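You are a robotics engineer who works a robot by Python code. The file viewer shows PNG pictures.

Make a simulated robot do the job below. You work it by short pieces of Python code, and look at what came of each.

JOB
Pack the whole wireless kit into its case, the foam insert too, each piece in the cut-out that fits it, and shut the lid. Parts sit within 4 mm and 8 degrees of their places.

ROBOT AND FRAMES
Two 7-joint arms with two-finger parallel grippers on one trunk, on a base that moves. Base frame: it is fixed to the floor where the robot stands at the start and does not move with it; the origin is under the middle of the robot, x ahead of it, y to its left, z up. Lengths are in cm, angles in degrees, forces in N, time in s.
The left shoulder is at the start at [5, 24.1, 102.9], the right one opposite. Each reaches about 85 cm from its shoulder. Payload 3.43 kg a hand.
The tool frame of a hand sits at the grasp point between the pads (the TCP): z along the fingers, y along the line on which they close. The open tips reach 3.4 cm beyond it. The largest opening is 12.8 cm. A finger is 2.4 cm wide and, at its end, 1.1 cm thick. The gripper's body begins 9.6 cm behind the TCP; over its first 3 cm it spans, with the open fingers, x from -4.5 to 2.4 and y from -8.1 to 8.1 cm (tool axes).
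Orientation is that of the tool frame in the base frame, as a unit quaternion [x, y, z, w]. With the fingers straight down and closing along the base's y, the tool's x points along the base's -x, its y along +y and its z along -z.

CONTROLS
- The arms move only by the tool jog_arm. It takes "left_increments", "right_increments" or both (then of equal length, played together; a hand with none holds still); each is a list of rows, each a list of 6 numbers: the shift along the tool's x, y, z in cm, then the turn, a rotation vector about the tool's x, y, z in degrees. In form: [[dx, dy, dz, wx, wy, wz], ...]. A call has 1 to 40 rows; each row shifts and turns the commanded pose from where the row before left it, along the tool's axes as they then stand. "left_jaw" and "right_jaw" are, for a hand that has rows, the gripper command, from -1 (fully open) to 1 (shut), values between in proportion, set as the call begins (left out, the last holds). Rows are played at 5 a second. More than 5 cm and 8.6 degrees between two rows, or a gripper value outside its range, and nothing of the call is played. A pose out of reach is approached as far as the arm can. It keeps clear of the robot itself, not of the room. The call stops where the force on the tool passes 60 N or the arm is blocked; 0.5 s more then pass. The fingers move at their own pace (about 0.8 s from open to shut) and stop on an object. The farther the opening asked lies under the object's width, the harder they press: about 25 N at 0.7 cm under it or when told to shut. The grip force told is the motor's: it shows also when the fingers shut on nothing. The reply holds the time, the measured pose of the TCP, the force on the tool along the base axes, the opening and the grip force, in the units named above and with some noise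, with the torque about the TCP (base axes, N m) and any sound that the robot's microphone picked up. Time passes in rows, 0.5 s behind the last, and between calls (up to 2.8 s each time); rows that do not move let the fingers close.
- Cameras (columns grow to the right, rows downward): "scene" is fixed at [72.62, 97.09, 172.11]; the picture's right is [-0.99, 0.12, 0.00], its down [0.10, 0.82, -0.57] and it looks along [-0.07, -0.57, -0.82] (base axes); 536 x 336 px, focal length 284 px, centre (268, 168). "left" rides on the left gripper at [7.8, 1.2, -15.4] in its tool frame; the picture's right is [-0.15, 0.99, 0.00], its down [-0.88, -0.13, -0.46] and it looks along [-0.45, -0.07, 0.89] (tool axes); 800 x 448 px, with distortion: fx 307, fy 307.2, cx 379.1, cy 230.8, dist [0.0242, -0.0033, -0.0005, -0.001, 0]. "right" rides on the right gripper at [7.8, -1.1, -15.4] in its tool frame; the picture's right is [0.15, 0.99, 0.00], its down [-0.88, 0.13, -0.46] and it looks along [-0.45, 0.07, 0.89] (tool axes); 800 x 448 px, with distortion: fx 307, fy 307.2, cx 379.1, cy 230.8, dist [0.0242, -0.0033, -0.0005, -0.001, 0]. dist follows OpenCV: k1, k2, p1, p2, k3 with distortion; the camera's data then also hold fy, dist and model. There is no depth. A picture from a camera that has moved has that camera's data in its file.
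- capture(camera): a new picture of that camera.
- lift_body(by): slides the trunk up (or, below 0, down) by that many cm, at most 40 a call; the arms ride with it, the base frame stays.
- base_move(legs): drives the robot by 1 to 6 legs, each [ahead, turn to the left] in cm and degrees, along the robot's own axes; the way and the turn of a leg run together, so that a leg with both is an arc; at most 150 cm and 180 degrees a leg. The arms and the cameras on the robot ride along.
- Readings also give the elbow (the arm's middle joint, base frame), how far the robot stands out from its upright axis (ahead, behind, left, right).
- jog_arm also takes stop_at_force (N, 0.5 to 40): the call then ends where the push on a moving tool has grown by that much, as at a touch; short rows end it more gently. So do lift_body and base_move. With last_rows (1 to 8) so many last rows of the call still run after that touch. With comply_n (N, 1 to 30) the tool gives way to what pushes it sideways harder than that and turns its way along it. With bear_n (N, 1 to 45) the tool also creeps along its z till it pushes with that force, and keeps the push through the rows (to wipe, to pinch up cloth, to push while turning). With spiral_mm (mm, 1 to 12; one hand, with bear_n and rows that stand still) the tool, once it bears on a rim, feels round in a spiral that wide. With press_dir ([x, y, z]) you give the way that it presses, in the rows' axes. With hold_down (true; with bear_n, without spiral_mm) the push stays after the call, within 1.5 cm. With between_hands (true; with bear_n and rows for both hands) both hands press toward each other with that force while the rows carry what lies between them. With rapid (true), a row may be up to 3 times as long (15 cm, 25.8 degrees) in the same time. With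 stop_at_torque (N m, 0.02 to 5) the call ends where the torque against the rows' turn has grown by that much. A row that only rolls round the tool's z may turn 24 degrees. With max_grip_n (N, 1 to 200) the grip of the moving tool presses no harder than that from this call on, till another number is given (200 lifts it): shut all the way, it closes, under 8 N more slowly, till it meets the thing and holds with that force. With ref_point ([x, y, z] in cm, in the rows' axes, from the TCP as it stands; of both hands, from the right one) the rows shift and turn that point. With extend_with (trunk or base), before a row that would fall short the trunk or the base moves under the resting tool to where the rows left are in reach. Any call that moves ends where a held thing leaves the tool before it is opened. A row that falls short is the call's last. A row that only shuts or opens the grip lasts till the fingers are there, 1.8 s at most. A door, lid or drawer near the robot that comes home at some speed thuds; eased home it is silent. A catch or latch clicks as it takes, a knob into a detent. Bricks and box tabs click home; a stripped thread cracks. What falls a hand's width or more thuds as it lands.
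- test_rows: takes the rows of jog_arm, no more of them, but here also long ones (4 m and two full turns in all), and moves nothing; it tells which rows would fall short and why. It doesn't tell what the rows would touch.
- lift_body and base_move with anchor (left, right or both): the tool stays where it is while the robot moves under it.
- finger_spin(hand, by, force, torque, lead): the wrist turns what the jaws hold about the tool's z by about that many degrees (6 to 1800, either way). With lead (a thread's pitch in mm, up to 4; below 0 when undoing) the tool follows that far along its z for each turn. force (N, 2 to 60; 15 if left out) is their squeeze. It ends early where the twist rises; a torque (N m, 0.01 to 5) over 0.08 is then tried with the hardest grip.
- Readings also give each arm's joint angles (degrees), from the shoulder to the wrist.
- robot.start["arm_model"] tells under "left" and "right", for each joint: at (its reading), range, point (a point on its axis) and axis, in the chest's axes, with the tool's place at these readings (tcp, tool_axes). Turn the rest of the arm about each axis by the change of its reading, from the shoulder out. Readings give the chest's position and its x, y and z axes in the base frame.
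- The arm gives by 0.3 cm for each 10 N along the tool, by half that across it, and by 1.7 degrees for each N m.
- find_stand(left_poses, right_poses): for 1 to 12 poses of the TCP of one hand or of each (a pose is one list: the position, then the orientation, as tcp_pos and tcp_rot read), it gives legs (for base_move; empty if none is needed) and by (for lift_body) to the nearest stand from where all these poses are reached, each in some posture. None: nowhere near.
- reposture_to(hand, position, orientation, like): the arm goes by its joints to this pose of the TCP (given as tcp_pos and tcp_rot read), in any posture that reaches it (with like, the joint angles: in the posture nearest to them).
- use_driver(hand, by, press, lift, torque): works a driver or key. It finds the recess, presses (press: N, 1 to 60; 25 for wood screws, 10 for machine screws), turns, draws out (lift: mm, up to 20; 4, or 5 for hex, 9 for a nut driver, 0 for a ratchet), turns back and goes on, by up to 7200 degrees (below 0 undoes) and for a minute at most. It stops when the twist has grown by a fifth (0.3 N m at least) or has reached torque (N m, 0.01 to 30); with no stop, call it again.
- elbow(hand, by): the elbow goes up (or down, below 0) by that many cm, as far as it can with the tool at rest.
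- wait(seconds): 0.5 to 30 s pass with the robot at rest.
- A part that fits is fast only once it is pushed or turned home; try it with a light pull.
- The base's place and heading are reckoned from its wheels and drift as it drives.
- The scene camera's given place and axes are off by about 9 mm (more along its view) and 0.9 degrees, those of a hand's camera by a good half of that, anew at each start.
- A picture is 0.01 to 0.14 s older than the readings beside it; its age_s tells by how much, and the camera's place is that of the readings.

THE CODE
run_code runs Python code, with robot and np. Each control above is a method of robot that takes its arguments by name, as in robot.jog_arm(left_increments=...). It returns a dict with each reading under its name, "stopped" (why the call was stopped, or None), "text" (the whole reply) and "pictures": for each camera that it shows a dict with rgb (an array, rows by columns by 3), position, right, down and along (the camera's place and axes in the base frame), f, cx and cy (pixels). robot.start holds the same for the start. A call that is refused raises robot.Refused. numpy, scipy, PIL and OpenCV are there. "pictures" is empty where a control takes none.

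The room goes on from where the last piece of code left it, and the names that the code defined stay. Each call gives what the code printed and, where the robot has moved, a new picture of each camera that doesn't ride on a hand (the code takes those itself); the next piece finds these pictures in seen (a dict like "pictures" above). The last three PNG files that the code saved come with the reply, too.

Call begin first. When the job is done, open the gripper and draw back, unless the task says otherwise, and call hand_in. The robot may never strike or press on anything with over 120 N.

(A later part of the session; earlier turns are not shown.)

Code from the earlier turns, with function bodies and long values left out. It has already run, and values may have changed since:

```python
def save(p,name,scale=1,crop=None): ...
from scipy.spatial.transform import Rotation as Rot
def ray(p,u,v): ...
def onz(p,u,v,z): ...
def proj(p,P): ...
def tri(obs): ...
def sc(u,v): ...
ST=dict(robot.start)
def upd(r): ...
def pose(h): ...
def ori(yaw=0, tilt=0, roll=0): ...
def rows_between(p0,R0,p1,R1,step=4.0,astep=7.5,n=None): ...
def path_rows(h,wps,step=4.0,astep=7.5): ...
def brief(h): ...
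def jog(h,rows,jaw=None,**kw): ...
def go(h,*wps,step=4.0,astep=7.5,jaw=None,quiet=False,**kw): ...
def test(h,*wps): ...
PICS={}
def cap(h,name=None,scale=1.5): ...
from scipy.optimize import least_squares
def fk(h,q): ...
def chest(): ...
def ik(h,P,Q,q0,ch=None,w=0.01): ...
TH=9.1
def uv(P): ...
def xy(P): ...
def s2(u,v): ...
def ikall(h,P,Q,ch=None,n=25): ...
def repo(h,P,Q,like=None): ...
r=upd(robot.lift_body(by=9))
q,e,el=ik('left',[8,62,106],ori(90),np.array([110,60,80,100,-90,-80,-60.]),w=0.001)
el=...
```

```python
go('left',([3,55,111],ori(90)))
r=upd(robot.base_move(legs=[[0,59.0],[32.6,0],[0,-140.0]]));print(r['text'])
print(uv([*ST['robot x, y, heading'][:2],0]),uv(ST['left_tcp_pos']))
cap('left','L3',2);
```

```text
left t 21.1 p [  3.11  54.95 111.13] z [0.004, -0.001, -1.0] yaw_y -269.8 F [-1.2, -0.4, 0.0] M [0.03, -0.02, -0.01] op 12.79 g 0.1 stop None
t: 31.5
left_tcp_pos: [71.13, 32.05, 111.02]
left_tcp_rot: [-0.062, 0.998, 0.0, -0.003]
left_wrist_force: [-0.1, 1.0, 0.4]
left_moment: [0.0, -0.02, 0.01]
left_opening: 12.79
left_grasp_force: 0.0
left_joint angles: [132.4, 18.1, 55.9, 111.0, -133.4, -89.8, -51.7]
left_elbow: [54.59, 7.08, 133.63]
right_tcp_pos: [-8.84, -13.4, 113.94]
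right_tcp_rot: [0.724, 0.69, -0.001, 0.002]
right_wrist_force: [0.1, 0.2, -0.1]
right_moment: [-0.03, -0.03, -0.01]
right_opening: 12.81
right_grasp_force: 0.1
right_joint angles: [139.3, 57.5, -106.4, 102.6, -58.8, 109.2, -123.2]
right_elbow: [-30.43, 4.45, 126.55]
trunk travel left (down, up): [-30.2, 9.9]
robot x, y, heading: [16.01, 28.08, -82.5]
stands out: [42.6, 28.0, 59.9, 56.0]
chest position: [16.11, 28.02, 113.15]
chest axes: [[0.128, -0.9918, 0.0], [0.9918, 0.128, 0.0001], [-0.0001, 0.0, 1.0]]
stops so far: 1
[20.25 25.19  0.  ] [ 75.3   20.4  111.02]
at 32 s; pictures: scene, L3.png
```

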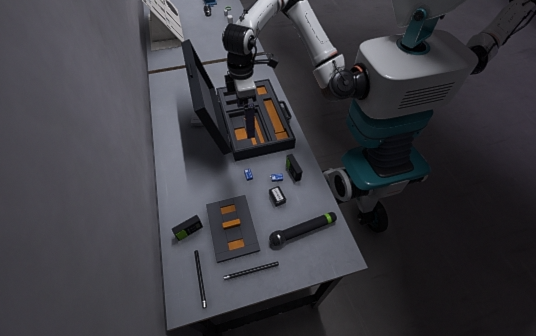

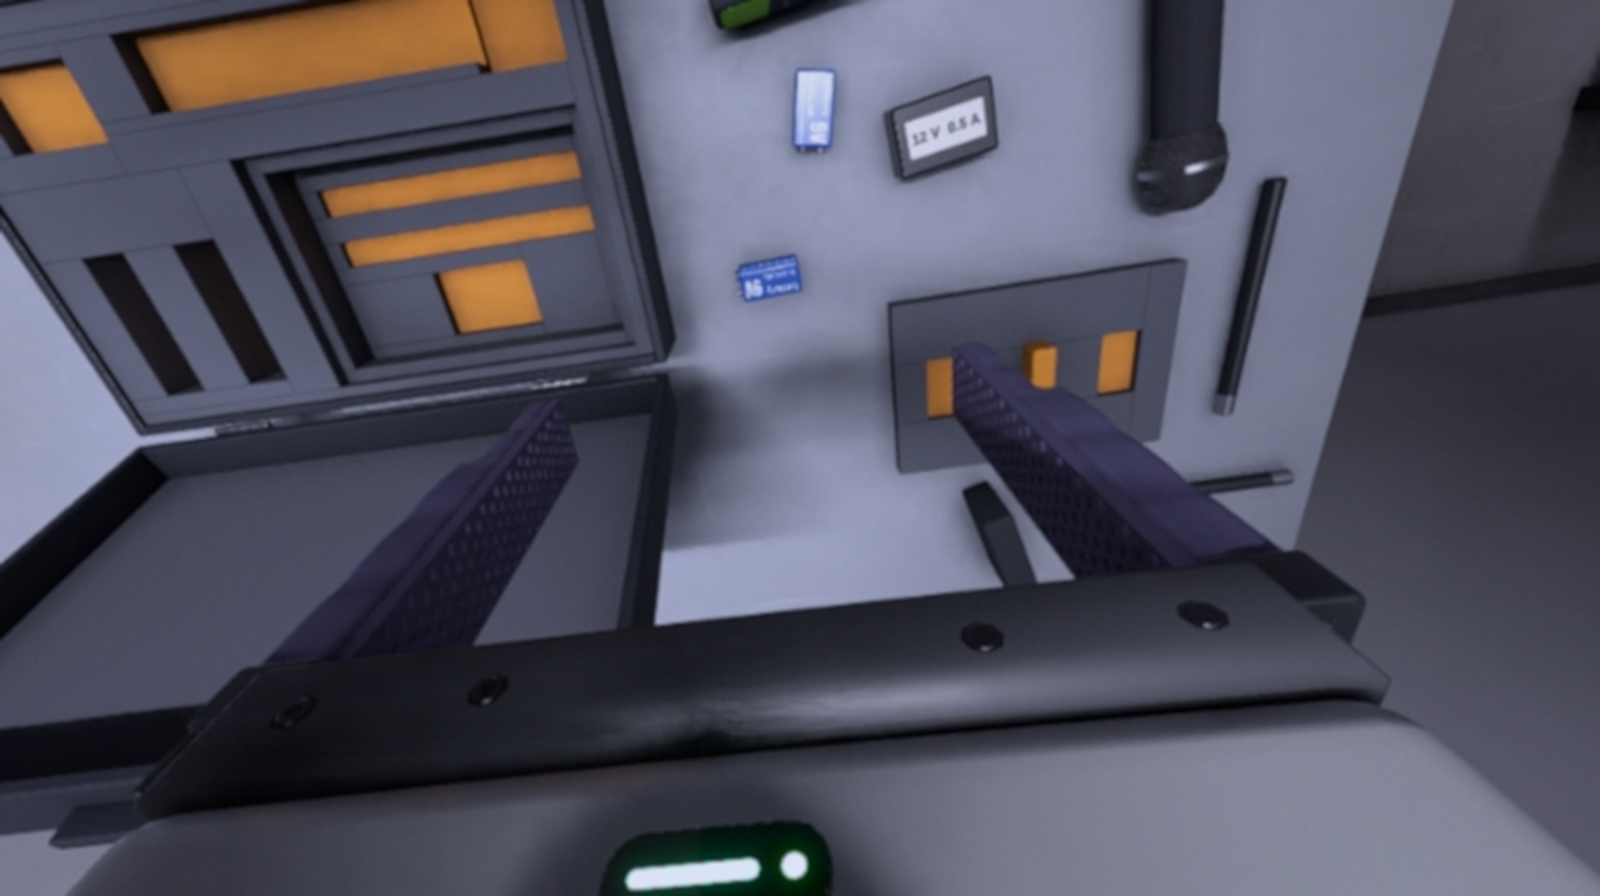

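```python
def O(yaw=0,tilt=0,roll=0): return ori(TH+yaw,tilt,roll)
def T(u,v,z): return xy([u,v,z])
def b():
    p,R=pose('left');R=Rot.from_euler('z',-TH,degrees=True)*R;y=R.apply([0,1,0]);z=R.apply([0,0,1])
    extra=[x for x in ST['text'].split('\n') if 'reach' in x or 'sound' in x or 'heard' in x or 'left the' in x]
    print('t',ST['t'],'uvz',uv(p),'yaw',round(float((np.degrees(np.arctan2(y[1],y[0]))-90+180)%360-180),1),'z',np.round(z[:2],3).tolist(),'F',uv(ST['left_wrist_force']).round(1),'M',uv(ST['left_moment']),'op',ST['left_opening'],'g',ST['left_grasp_force'],'q',np.round(ST['left_joint angles']).astype(int).tolist(),'el',uv(ST['left_elbow']).round(),ST['stopped'] or '',*extra)
def mv(*wps,**kw):
    r=go('left',*[(None if P is None else T(*P),Q) for P,Q in wps],quiet=True,**kw);b();return r
def settle(n=2): return jog('left',[[0]*6]*n)
def shot(name,scale=2):
    upd(robot.wait(seconds=0.5));p=cap('left',name,scale);p['tcp']=pose('left');p['op']=ST['left_opening'];return p
mv(((68,2,100),O(0,-10)));shot('C1')
mv(((68,-12,97),O(0,-10)));shot('C2')
mv(((66,-4,100),O(90,-5)));shot('C3')
```

```text
t 33.2 uvz [ 67.88   2.05 100.01] yaw 0.2 z [-0.172, 0.003] F [ 0.4 -0.2  0.4] M [-0.02  0.   -0.04] op 12.79 g 0.1 q [110, -2, 82, 120, -116, -96, -26] el [ 44. -10. 124.] 
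t 34.9 uvz [ 67.81 -12.22  96.89] yaw -0.4 z [-0.178, 0.005] F [-0.3 -1.   0.1] M [-0.01  0.01  0.02] op 12.79 g 0.1 q [104, -6, 90, 99, -104, -99, -1] el [ 42. -11. 120.] 
t 38.4 uvz [ 66.24  -3.89 100.09] yaw 90.1 z [0.0, -0.084] F [ 0.1 -0.3  0.1] M [-0.04 -0.01  0.02] op 12.79 g 0.1 q [100, -14, 76, 124, -103, -100, 70] el [ 38. -11. 119.]
at 39 s; pictures: scene, C1.png, C2.png, C3.png
```

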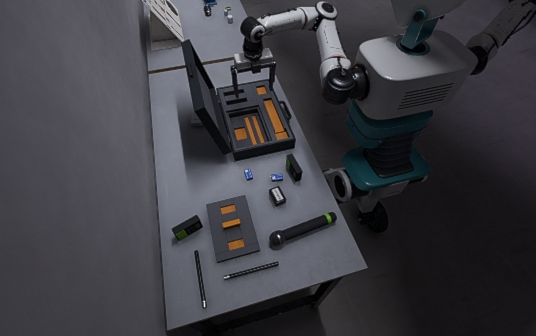

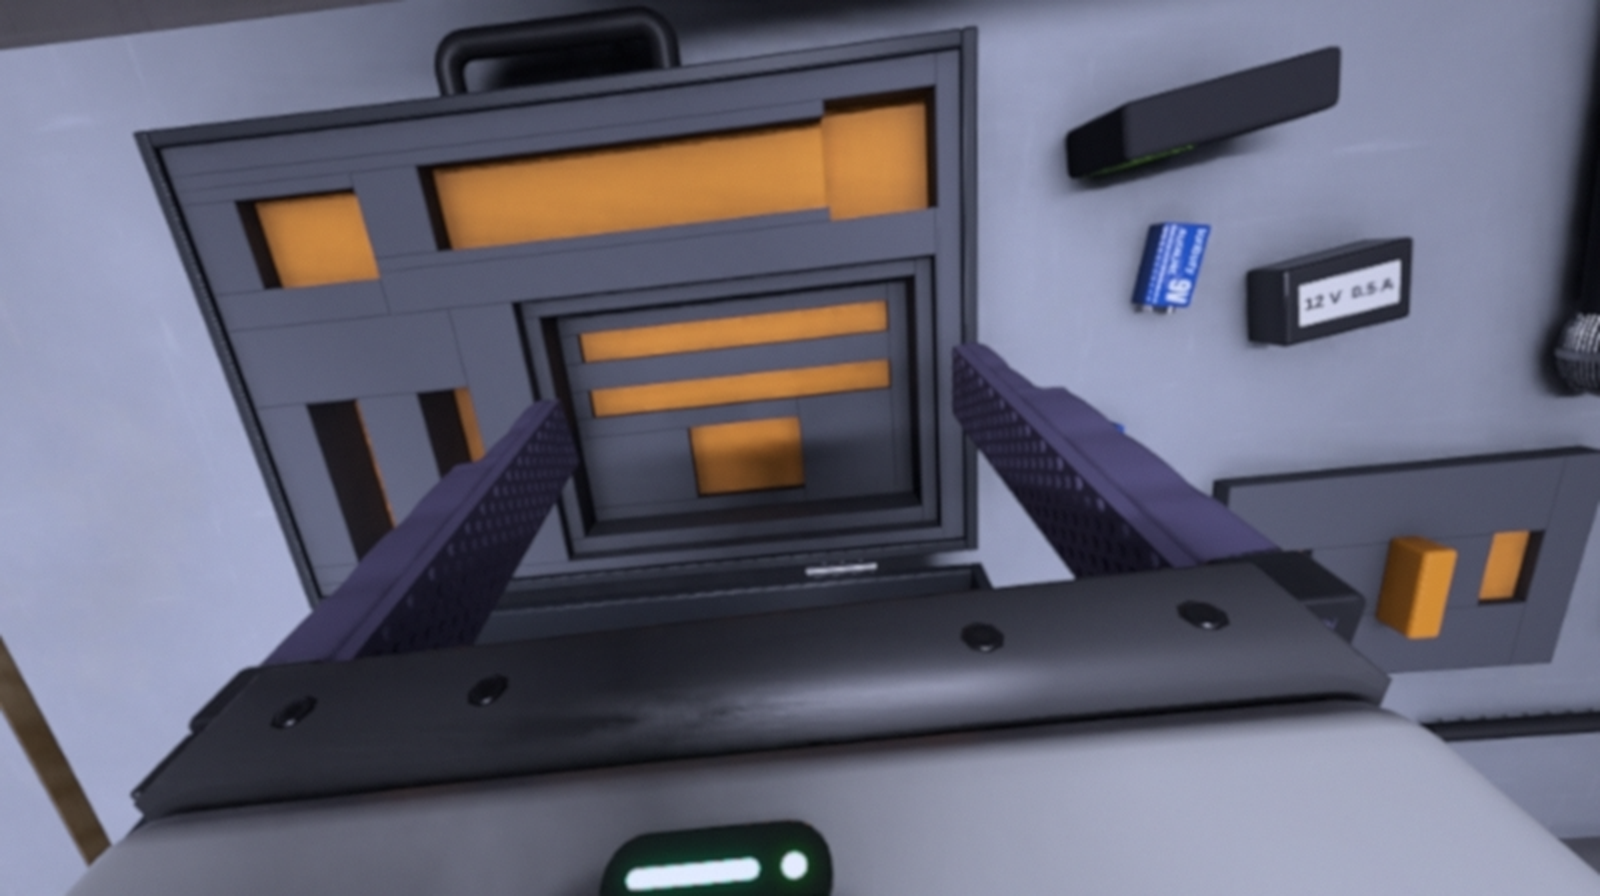

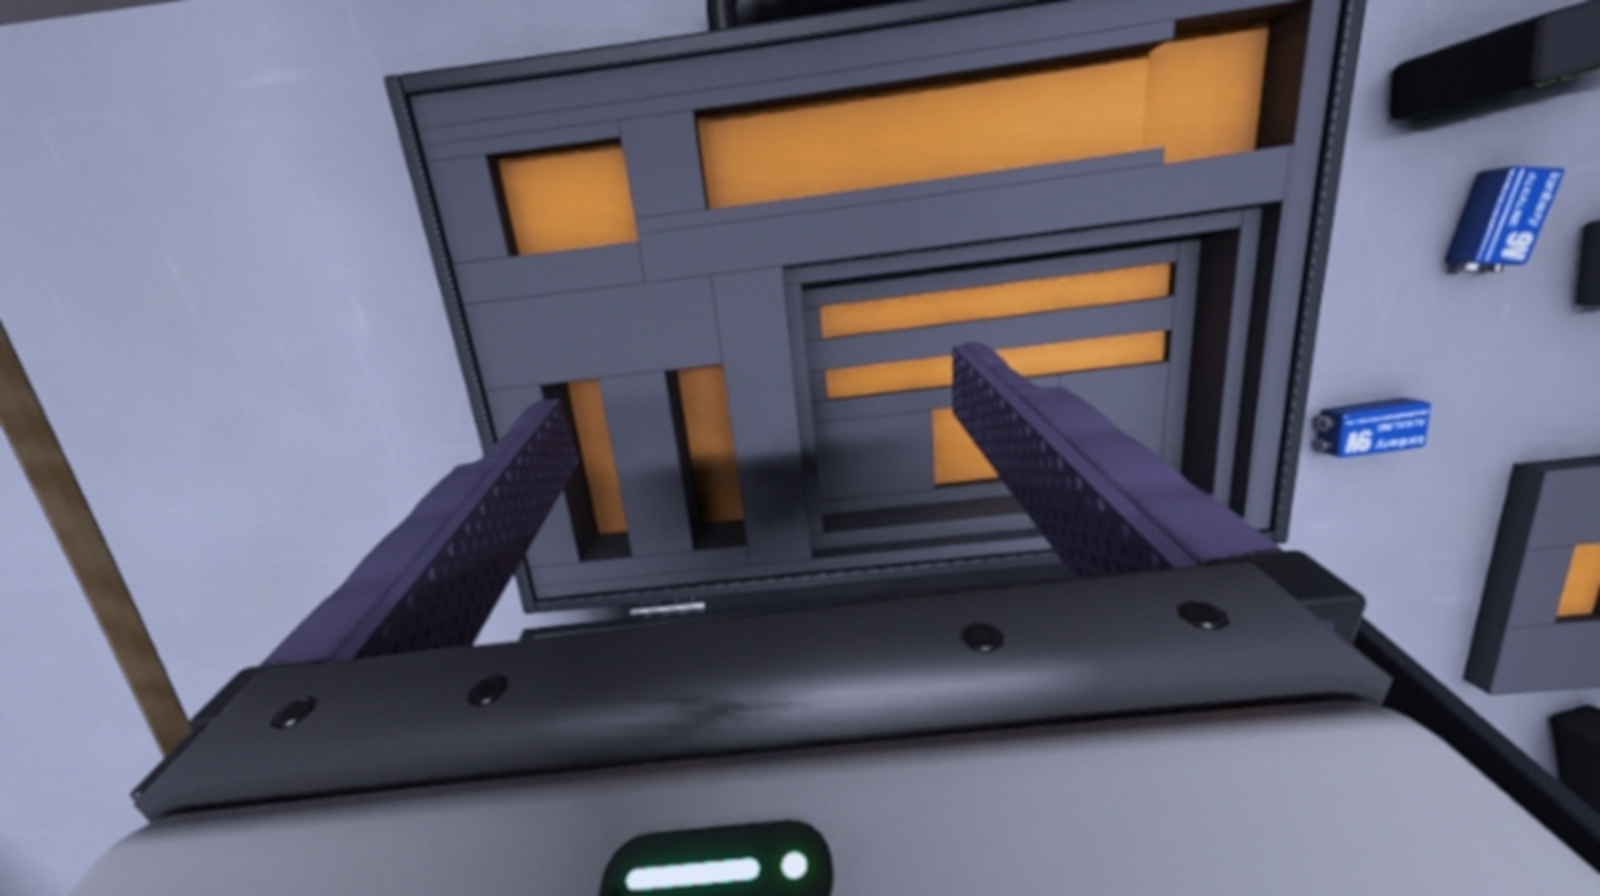

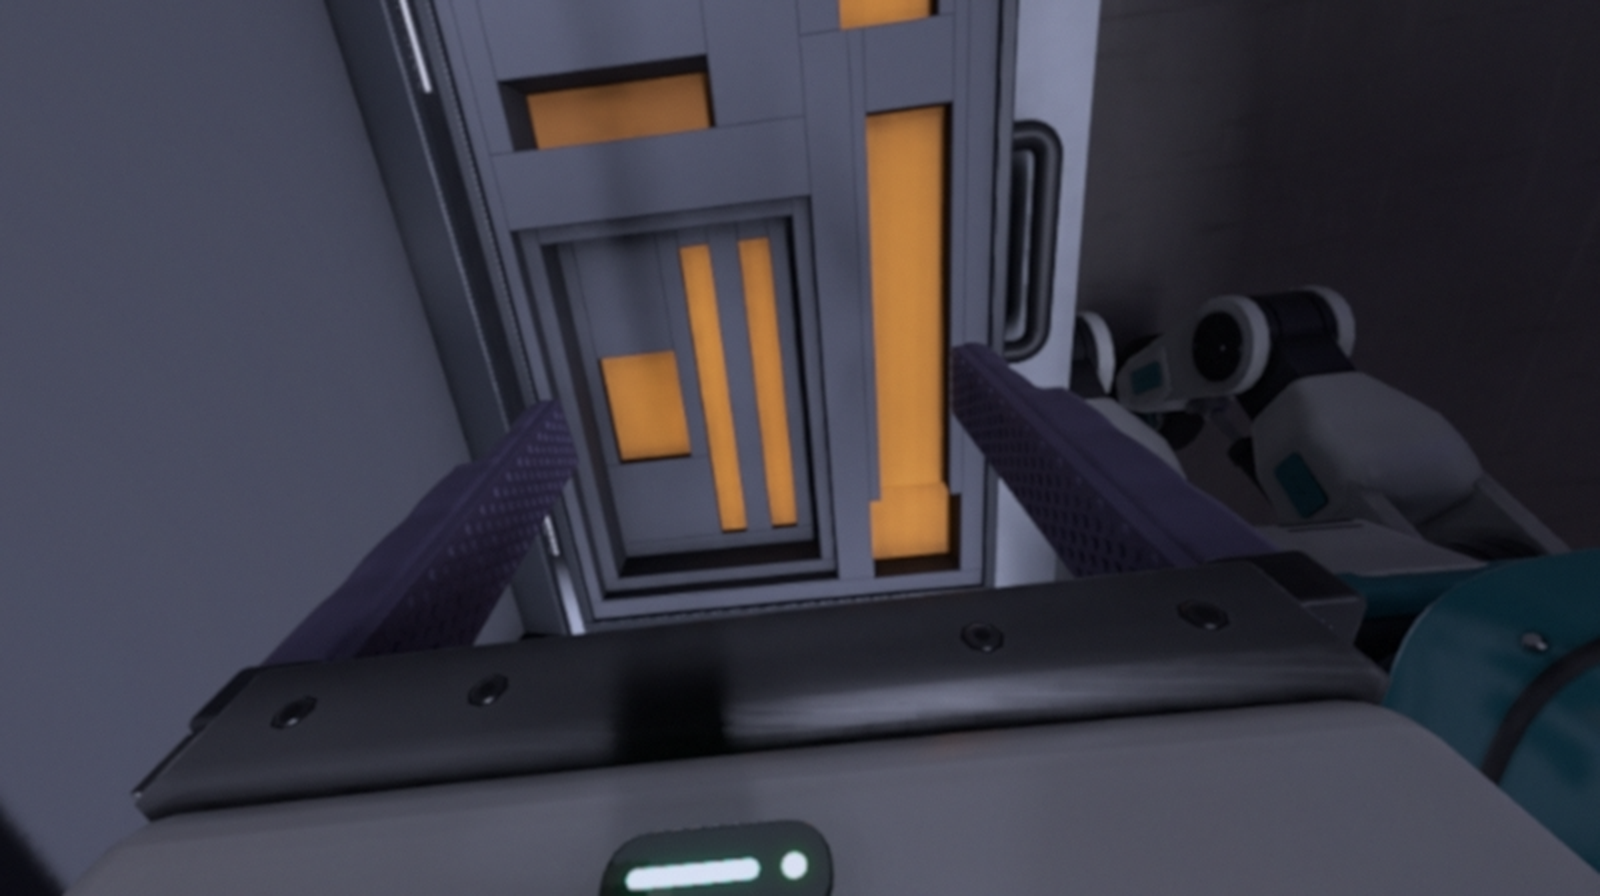

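```python
mv(((67,0,98),O(0,0)),((67,-4,98),O(-80,-5)));shot('C4')
mv(((68,2,98),O(0,0)),((70,2,90),O(0,-5)));shot('C5')
mv(((60,-14,92),O(0,0)));shot('C6')
```

```text
t 44.1 uvz [66.96 -4.02 98.13] yaw -80.2 z [-0.012, 0.088] F [-0.2 -0.1 -0.5] M [ 0.02 -0.03  0.01] op 12.79 g 0.1 q [114, -15, 95, 117, -117, -81, -87] el [ 38.  -8. 125.] 
t 47.8 uvz [69.99  1.81 89.84] yaw 0.2 z [-0.086, -0.001] F [0.3 0.7 0.4] M [-0.01  0.01 -0.03] op 12.79 g 0.0 q [102, 0, 96, 123, -100, -83, -30] el [ 46. -11. 119.] 
t 50.9 uvz [ 60.18 -13.74  92.15] yaw -0.3 z [0.0, 0.0] F [ 0.4 -0.1  0.2] M [ 0.03 -0.01  0.02] op 12.79 g 0.0 q [130, -16, 129, 114, -121, -56, 18] el [ 36.  -4. 131.]
at 51 s; pictures: scene, C4.png, C5.png, C6.png
```

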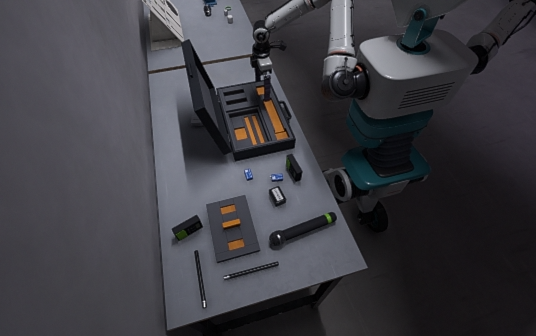

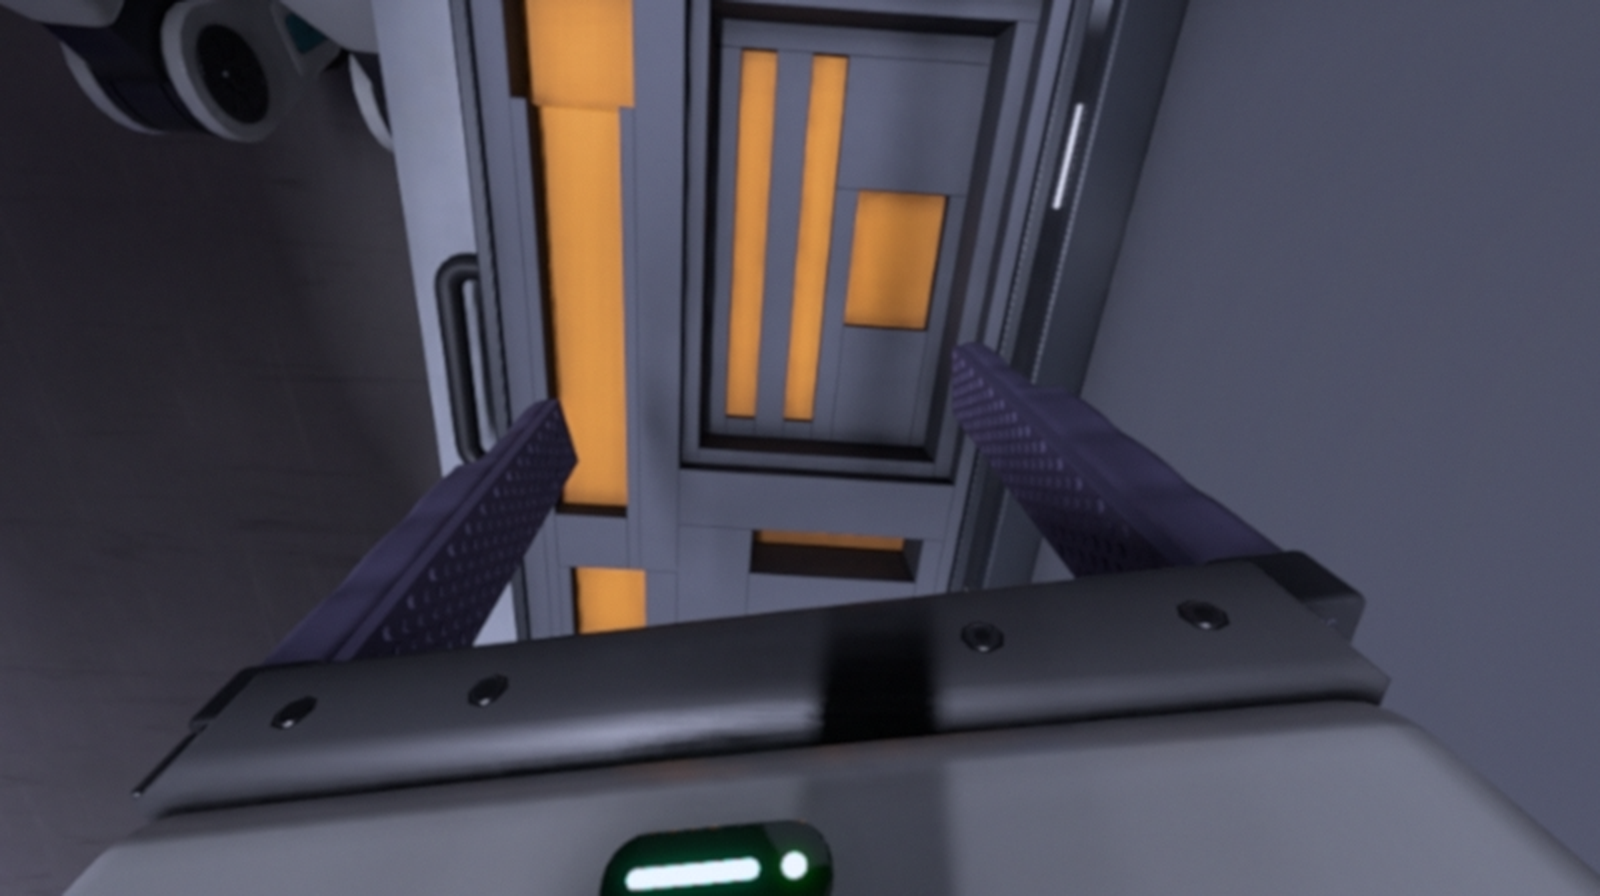

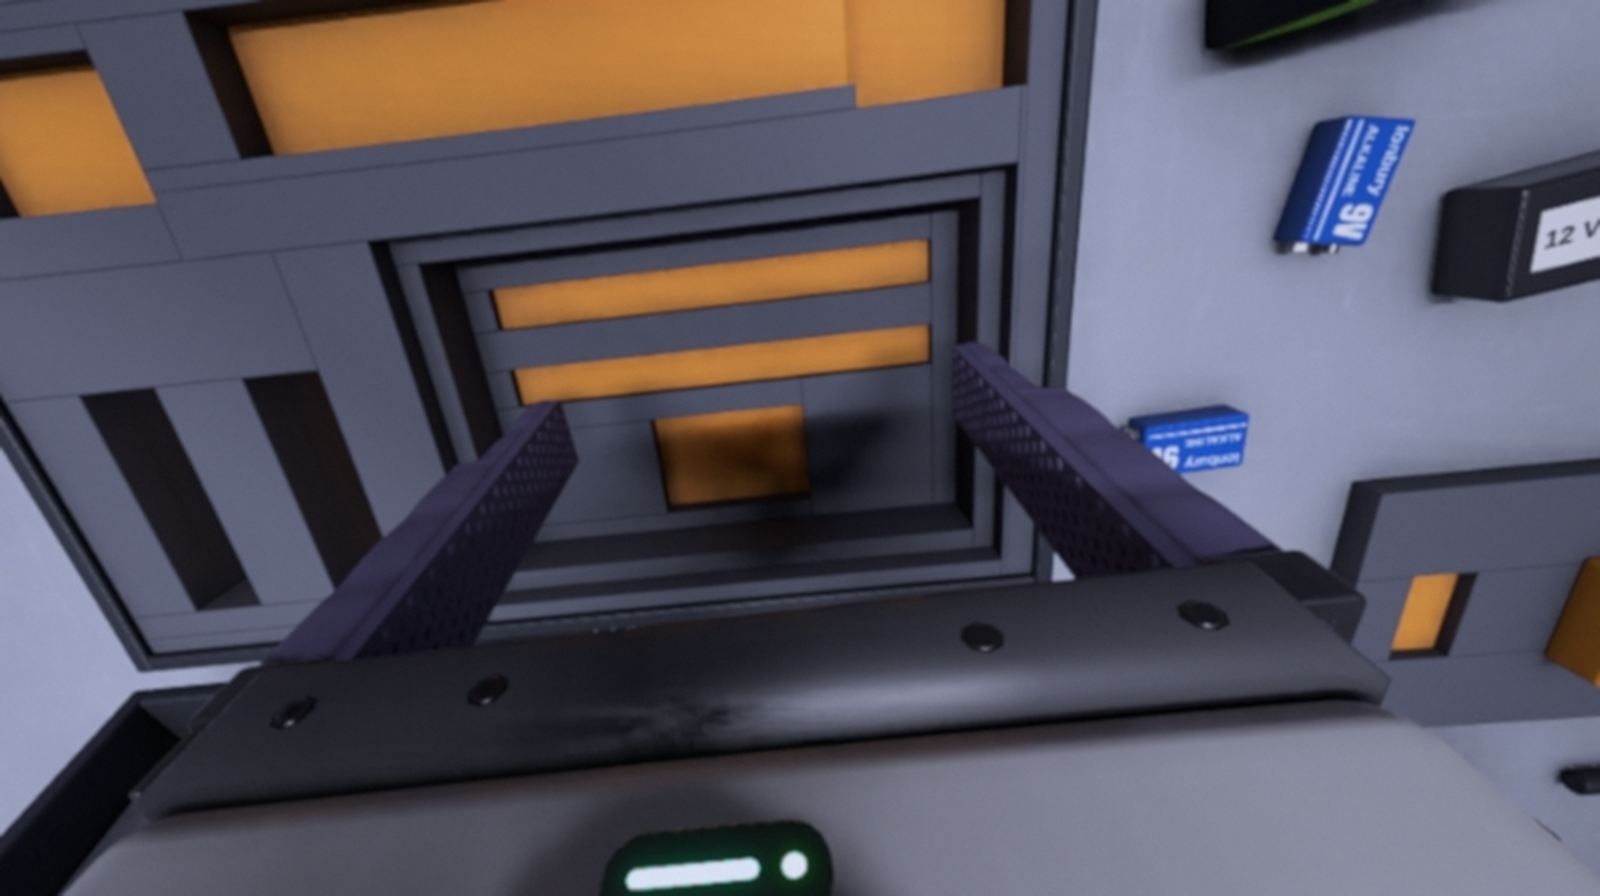

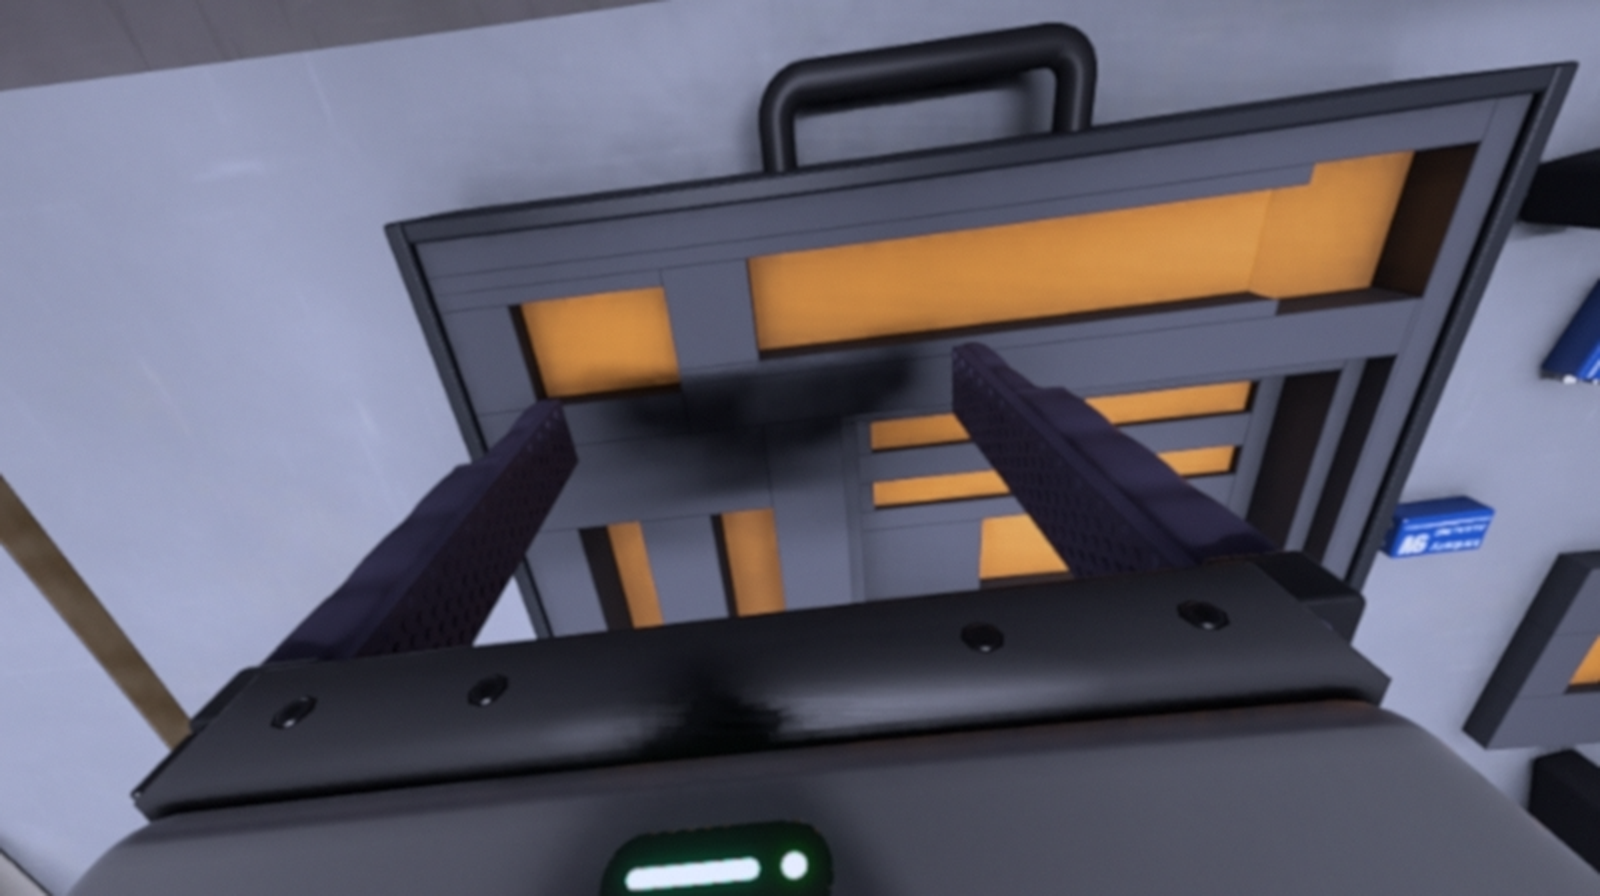

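```python
OBS={
'C1':dict(p_nr=(234,201),p_nl=(353,188),p_fl=(379,278),p_fr=(263,290),m_nr=(416,166),m_fr=(438,250),m_nl=(936,86),m_fl=(936,207),m_fs=(829,208),w_nr=(512,303),w_nl=(935,255),w_fl=(939,524),w_fr=(570,559),l_nr=(541,317),l_nl=(914,276),l_fr=(584,538),a1_nr=(579,334),a1_nl=(886,301),a1_fl=(887,330),a1_fr=(585,363),a2_nr=(590,390),a2_nl=(888,358),a2_fl=(890,386),a2_fr=(595,417),q_nr=(688,427),q_nl=(799,417),q_fl=(805,488),q_fr=(698,497),b1_nr=(306,405),b1_nl=(356,399),b2_nr=(416,393),b2_nl=(467,387),c_nr=(135,133),c_nl=(977,27),c_fl=(977,548)),
'C2':dict(p_nr=(486,155),p_nl=(620,137),p_fl=(638,241),p_fr=(509,257),m_nr=(694,111),m_fr=(706,209),m_fl=(1293,145),m_fs=(1164,149),w_nr=(782,267),w_nl=(1283,202),w_fr=(812,558),l_nr=(801,285),l_nl=(1243,228),a1_nr=(820,306),a1_nl=(1176,260),a1_fl=(1173,294),a1_fr=(823,338),a2_nr=(825,370),a2_nl=(1170,329),a2_fl=(1167,361),a2_fr=(828,398),q_nr=(932,409),q_fr=(935,488),b1_nr=(541,385),b1_nl=(599,378),b1_fl=(631,557),b1_fr=(581,561),b2_nr=(665,371),b2_nl=(722,365),b2_fl=(746,545),b2_fr=(693,549),c_nr=(386,77),c_fr=(526,612),c_fl=(1287,540)),
'C3':dict(m_nr=(953,102),m_fr=(865,114),m_nl=(959,570),m_fl=(875,577),m_fs=(880,500),w_nr=(809,195),w_fr=(513,231),w_nl=(837,576),w_fl=(603,599),l_nr=(791,215),l_fr=(541,245),l_nl=(820,559),l_fl=(621,578),a1_nr=(769,237),a1_fr=(738,240),a1_nl=(797,525),a1_fl=(773,527),a2_nr=(709,245),a2_fr=(679,248),a2_nl=(746,531),a2_fl=(722,533),q_nr=(674,351),q_fr=(600,358),q_nl=(691,457),q_fl=(620,464),b2_nr=(706,55),b2_fr=(497,82),b2_nl=(715,126),b2_fl=(513,152),p_nl=(939,15),p_fl=(840,29)),
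'C4':dict(w_nr=(679,467),w_fr=(953,485),l_nr=(699,447),l_fr=(935,462),l_fl=(1017,20),a1_nl=(741,49),a1_fl=(777,51),a1_nr=(725,417),a1_fr=(755,419),a2_nl=(813,54),a2_fl=(849,56),a2_nr=(783,421),a2_fr=(812,423),q_nl=(858,191),q_fl=(947,195),q_nr=(844,325),q_fr=(927,331),m_nr=(556,514),m_fr=(627,518),m_fs=(620,107),b2_nl=(752,530),b2_fl=(921,540),b2_nr=(750,573),b2_fr=(913,582),p_nl=(571,566),p_fl=(645,570)),
'C5':dict(m_nr=(184,12),m_fr=(241,159),m_fl=(1027,85),m_fs=(856,86),p_nl=(88,50),p_fl=(157,204),w_nr=(369,242),w_nl=(1018,162),w_fl=(1001,559),l_nr=(419,264),l_nl=(980,198),l_fl=(973,528),a1_nr=(489,290),a1_nl=(930,238),a1_fl=(930,281),a1_fr=(500,330),a2_nr=(511,370),a2_nl=(931,322),a2_fl=(931,362),a2_fr=(521,406),q_nr=(651,420),q_nl=(803,404),q_fl=(809,497),q_fr=(667,512),b1_nr=(79,396),b1_nl=(155,388),b1_fl=(260,604),b1_fr=(196,611),b2_nr=(243,379),b2_nl=(317,371),c_fr=(139,672)),
'C6':dict(p_nr=(508,306),p_nl=(664,287),p_fl=(680,389),m_nr=(747,258),m_fr=(759,358),m_nl=(1480,142),m_fl=(1423,297),m_fs=(1278,299),w_nl=(1397,355),l_nl=(1341,371),a1_nr=(870,422),a1_fr=(872,453),a2_nr=(873,482),a2_fr=(875,510),a1_nl=(1258,379),a1_fl=(1249,413),a2_nl=(1241,444),a2_fl=(1234,474),q_nr=(981,518),q_fr=(979,584),b1_nr=(579,528),b1_nl=(639,521),b2_nr=(711,515),b2_nl=(773,508),c_nr=(385,227),c_nl=(1578,62))}
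def corr(p,x):
    M=np.stack([p['right'],p['down'],p['along']],1);M=Rot.from_matrix(M).as_matrix()
    M2=M@Rot.from_rotvec(np.radians(x[3:6])).as_matrix()
    q=dict(p);q['position']=np.array(p['position'])+M@x[:3];q['right'],q['down'],q['along']=M2.T;return q
def px(a): return (np.array(a,float)+0.5)/2-0.5
names=sorted({k for o in OBS.values() for k in o});views=list(OBS)
X0=np.array([tri([(PICS[v],*px(OBS[v][n])) for v in views if n in OBS[v]])[0] for n in names])
def res(z,pr=False):
    x=z[:6];d=z[6:6+6*len(views)].reshape(-1,6);X=z[6+6*len(views):].reshape(-1,3);out=[]
    for i,v in enumerate(views):
        p=corr(corr(PICS[v],x),d[i]);ns=list(OBS[v])
        e=proj(p,X[[names.index(n) for n in ns]])-px([OBS[v][n] for n in ns]);out.append(e.ravel()/0.5)
        if pr:print(v,'rms',np.sqrt((e**2).mean()).round(2),d[i],[(n,ee.round(1).tolist()) for n,ee in zip(ns,e) if np.abs(ee).max()>1.2])
    out+= [x/0.5,(d/np.array([.04,.04,.04,.08,.08,.08])).ravel()]
    return np.concatenate(out)
sol=least_squares(res,np.r_[np.zeros(6+6*len(views)),X0.ravel()],loss='soft_l1',f_scale=2)
res(sol.x,True);CAL=sol.x[:6];print('cal',CAL, np.sqrt(np.diag(np.linalg.inv(sol.jac.T@sol.jac)))[:6])
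PT={n:uv(X) for n,X in zip(names,sol.x[6+6*len(views):].reshape(-1,3))}
for n in names:print(n,PT[n])
```

```text
C1 rms 0.33 [-0.02  0.03  0.04 -0.06 -0.01 -0.01] []
C2 rms 0.31 [ 0.01 -0.01 -0.05  0.02  0.03 -0.06] []
C3 rms 0.41 [ 0.02  0.01 -0.06 -0.01 -0.    0.03] [('w_nl', [0.6, 1.3])]
C4 rms 0.33 [-0.01 -0.02 -0.    0.03 -0.03 -0.  ] []
C5 rms 0.29 [-0.   -0.02  0.04  0.01 -0.03  0.08] []
C6 rms 0.39 [ 0.01  0.01  0.03  0.01  0.04 -0.04] []
cal [ 0.12  0.06  0.14  0.05  0.17 -0.54] [0.07 0.15 0.32 0.12 0.12 0.18]
a1_fl [67.3   9.39 79.24]
a1_fr [66.9  -8.86 79.25]
a1_nl [65.61  9.43 79.23]
a1_nr [65.19 -8.82 79.24]
a2_fl [70.72  9.33 79.23]
a2_fr [70.26 -8.92 79.32]
a2_nl [69.02  9.36 79.22]
a2_nr [68.6  -8.89 79.27]
b1_fl [ 76.44 -20.56  83.37]
b1_fr [ 76.3  -23.22  83.51]
b1_nl [ 66.84 -20.21  83.38]
b1_nr [ 66.79 -23.05  83.43]
b2_fl [ 76.59 -14.32  83.39]
b2_fr [ 76.53 -17.17  83.24]
b2_nl [ 67.   -14.08  83.39]
b2_nr [ 66.95 -16.89  83.39]
c_fl [79.77 12.91 83.61]
c_fr [ 78.78 -26.73  83.84]
c_nl [54.05 13.58 83.43]
c_nr [ 53.17 -26.17  83.72]
l_fl [77.42 10.23 82.13]
l_fr [ 76.97 -10.11  82.15]
l_nl [64.38 10.51 82.11]
l_nr [63.88 -9.8  82.  ]
m_fl [61.26 11.57 83.22]
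m_fr [ 60.   -13.67  83.29]
m_fs [60.56  6.31 83.18]
m_nl [56.02 11.75 83.13]
m_nr [ 56.07 -13.56  83.29]
p_fl [ 60.9  -17.08  83.22]
p_fr [ 60.78 -22.96  83.63]
p_nl [ 56.64 -16.9   83.32]
p_nr [ 56.52 -22.93  83.41]
q_fl [76.38  3.48 79.37]
q_fr [76.26 -3.38 79.27]
q_nl [71.79  3.6  79.37]
q_nr [71.65 -3.26 79.23]
w_fl [78.28 10.91 83.36]
w_fr [ 77.83 -10.94  83.17]
w_nl [63.47 11.36 83.24]
w_nr [ 62.95 -10.61  83.2 ]
at 51 s; pictures: none, as the robot has not moved
```

```python
def P_(n): return corr(PICS[n],CAL)
def triu(**kw):
    X,e=tri([(P_(n),*px(a)) for n,a in kw.items()]);return uv(X),e
def onzu(n,a,z): return uv(onz(P_(n),*px(a),z))
mv(((68,0,100),O(0,0)),((70,30,97),O(0,-5)));shot('D1')
mv(((80,44,97),O(0,-5)));shot('D2')
mv(((68,50,97),O(0,-5)));shot('D3')
```

```text
t 54.6 uvz [69.63 30.04 97.08] yaw 0.4 z [-0.084, -0.002] F [ 0.7 -0.5  0.3] M [0.03 0.04 0.  ] op 12.79 g 0.0 q [149, 30, 59, 128, -133, -59, -66] el [ 61.   6. 136.] 
t 56.6 uvz [80.09 43.93 96.86] yaw -0.0 z [-0.087, -0.005] F [-0.2  0.3  0. ] M [-0.02 -0.01 -0.01] op 12.79 g 0.1 q [154, 68, 34, 90, -114, -85, -76] el [ 74.  15. 123.] 
t 58.4 uvz [68.25 50.09 97.06] yaw -0.1 z [-0.088, 0.001] F [ 0.2 -0.3  0.1] M [-0.01  0.02  0.02] op 12.79 g 0.0 q [145, 94, 19, 104, -96, -105, -106] el [ 75.  22. 112.]
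at 59 s; pictures: scene, D1.png, D2.png, D3.png
```

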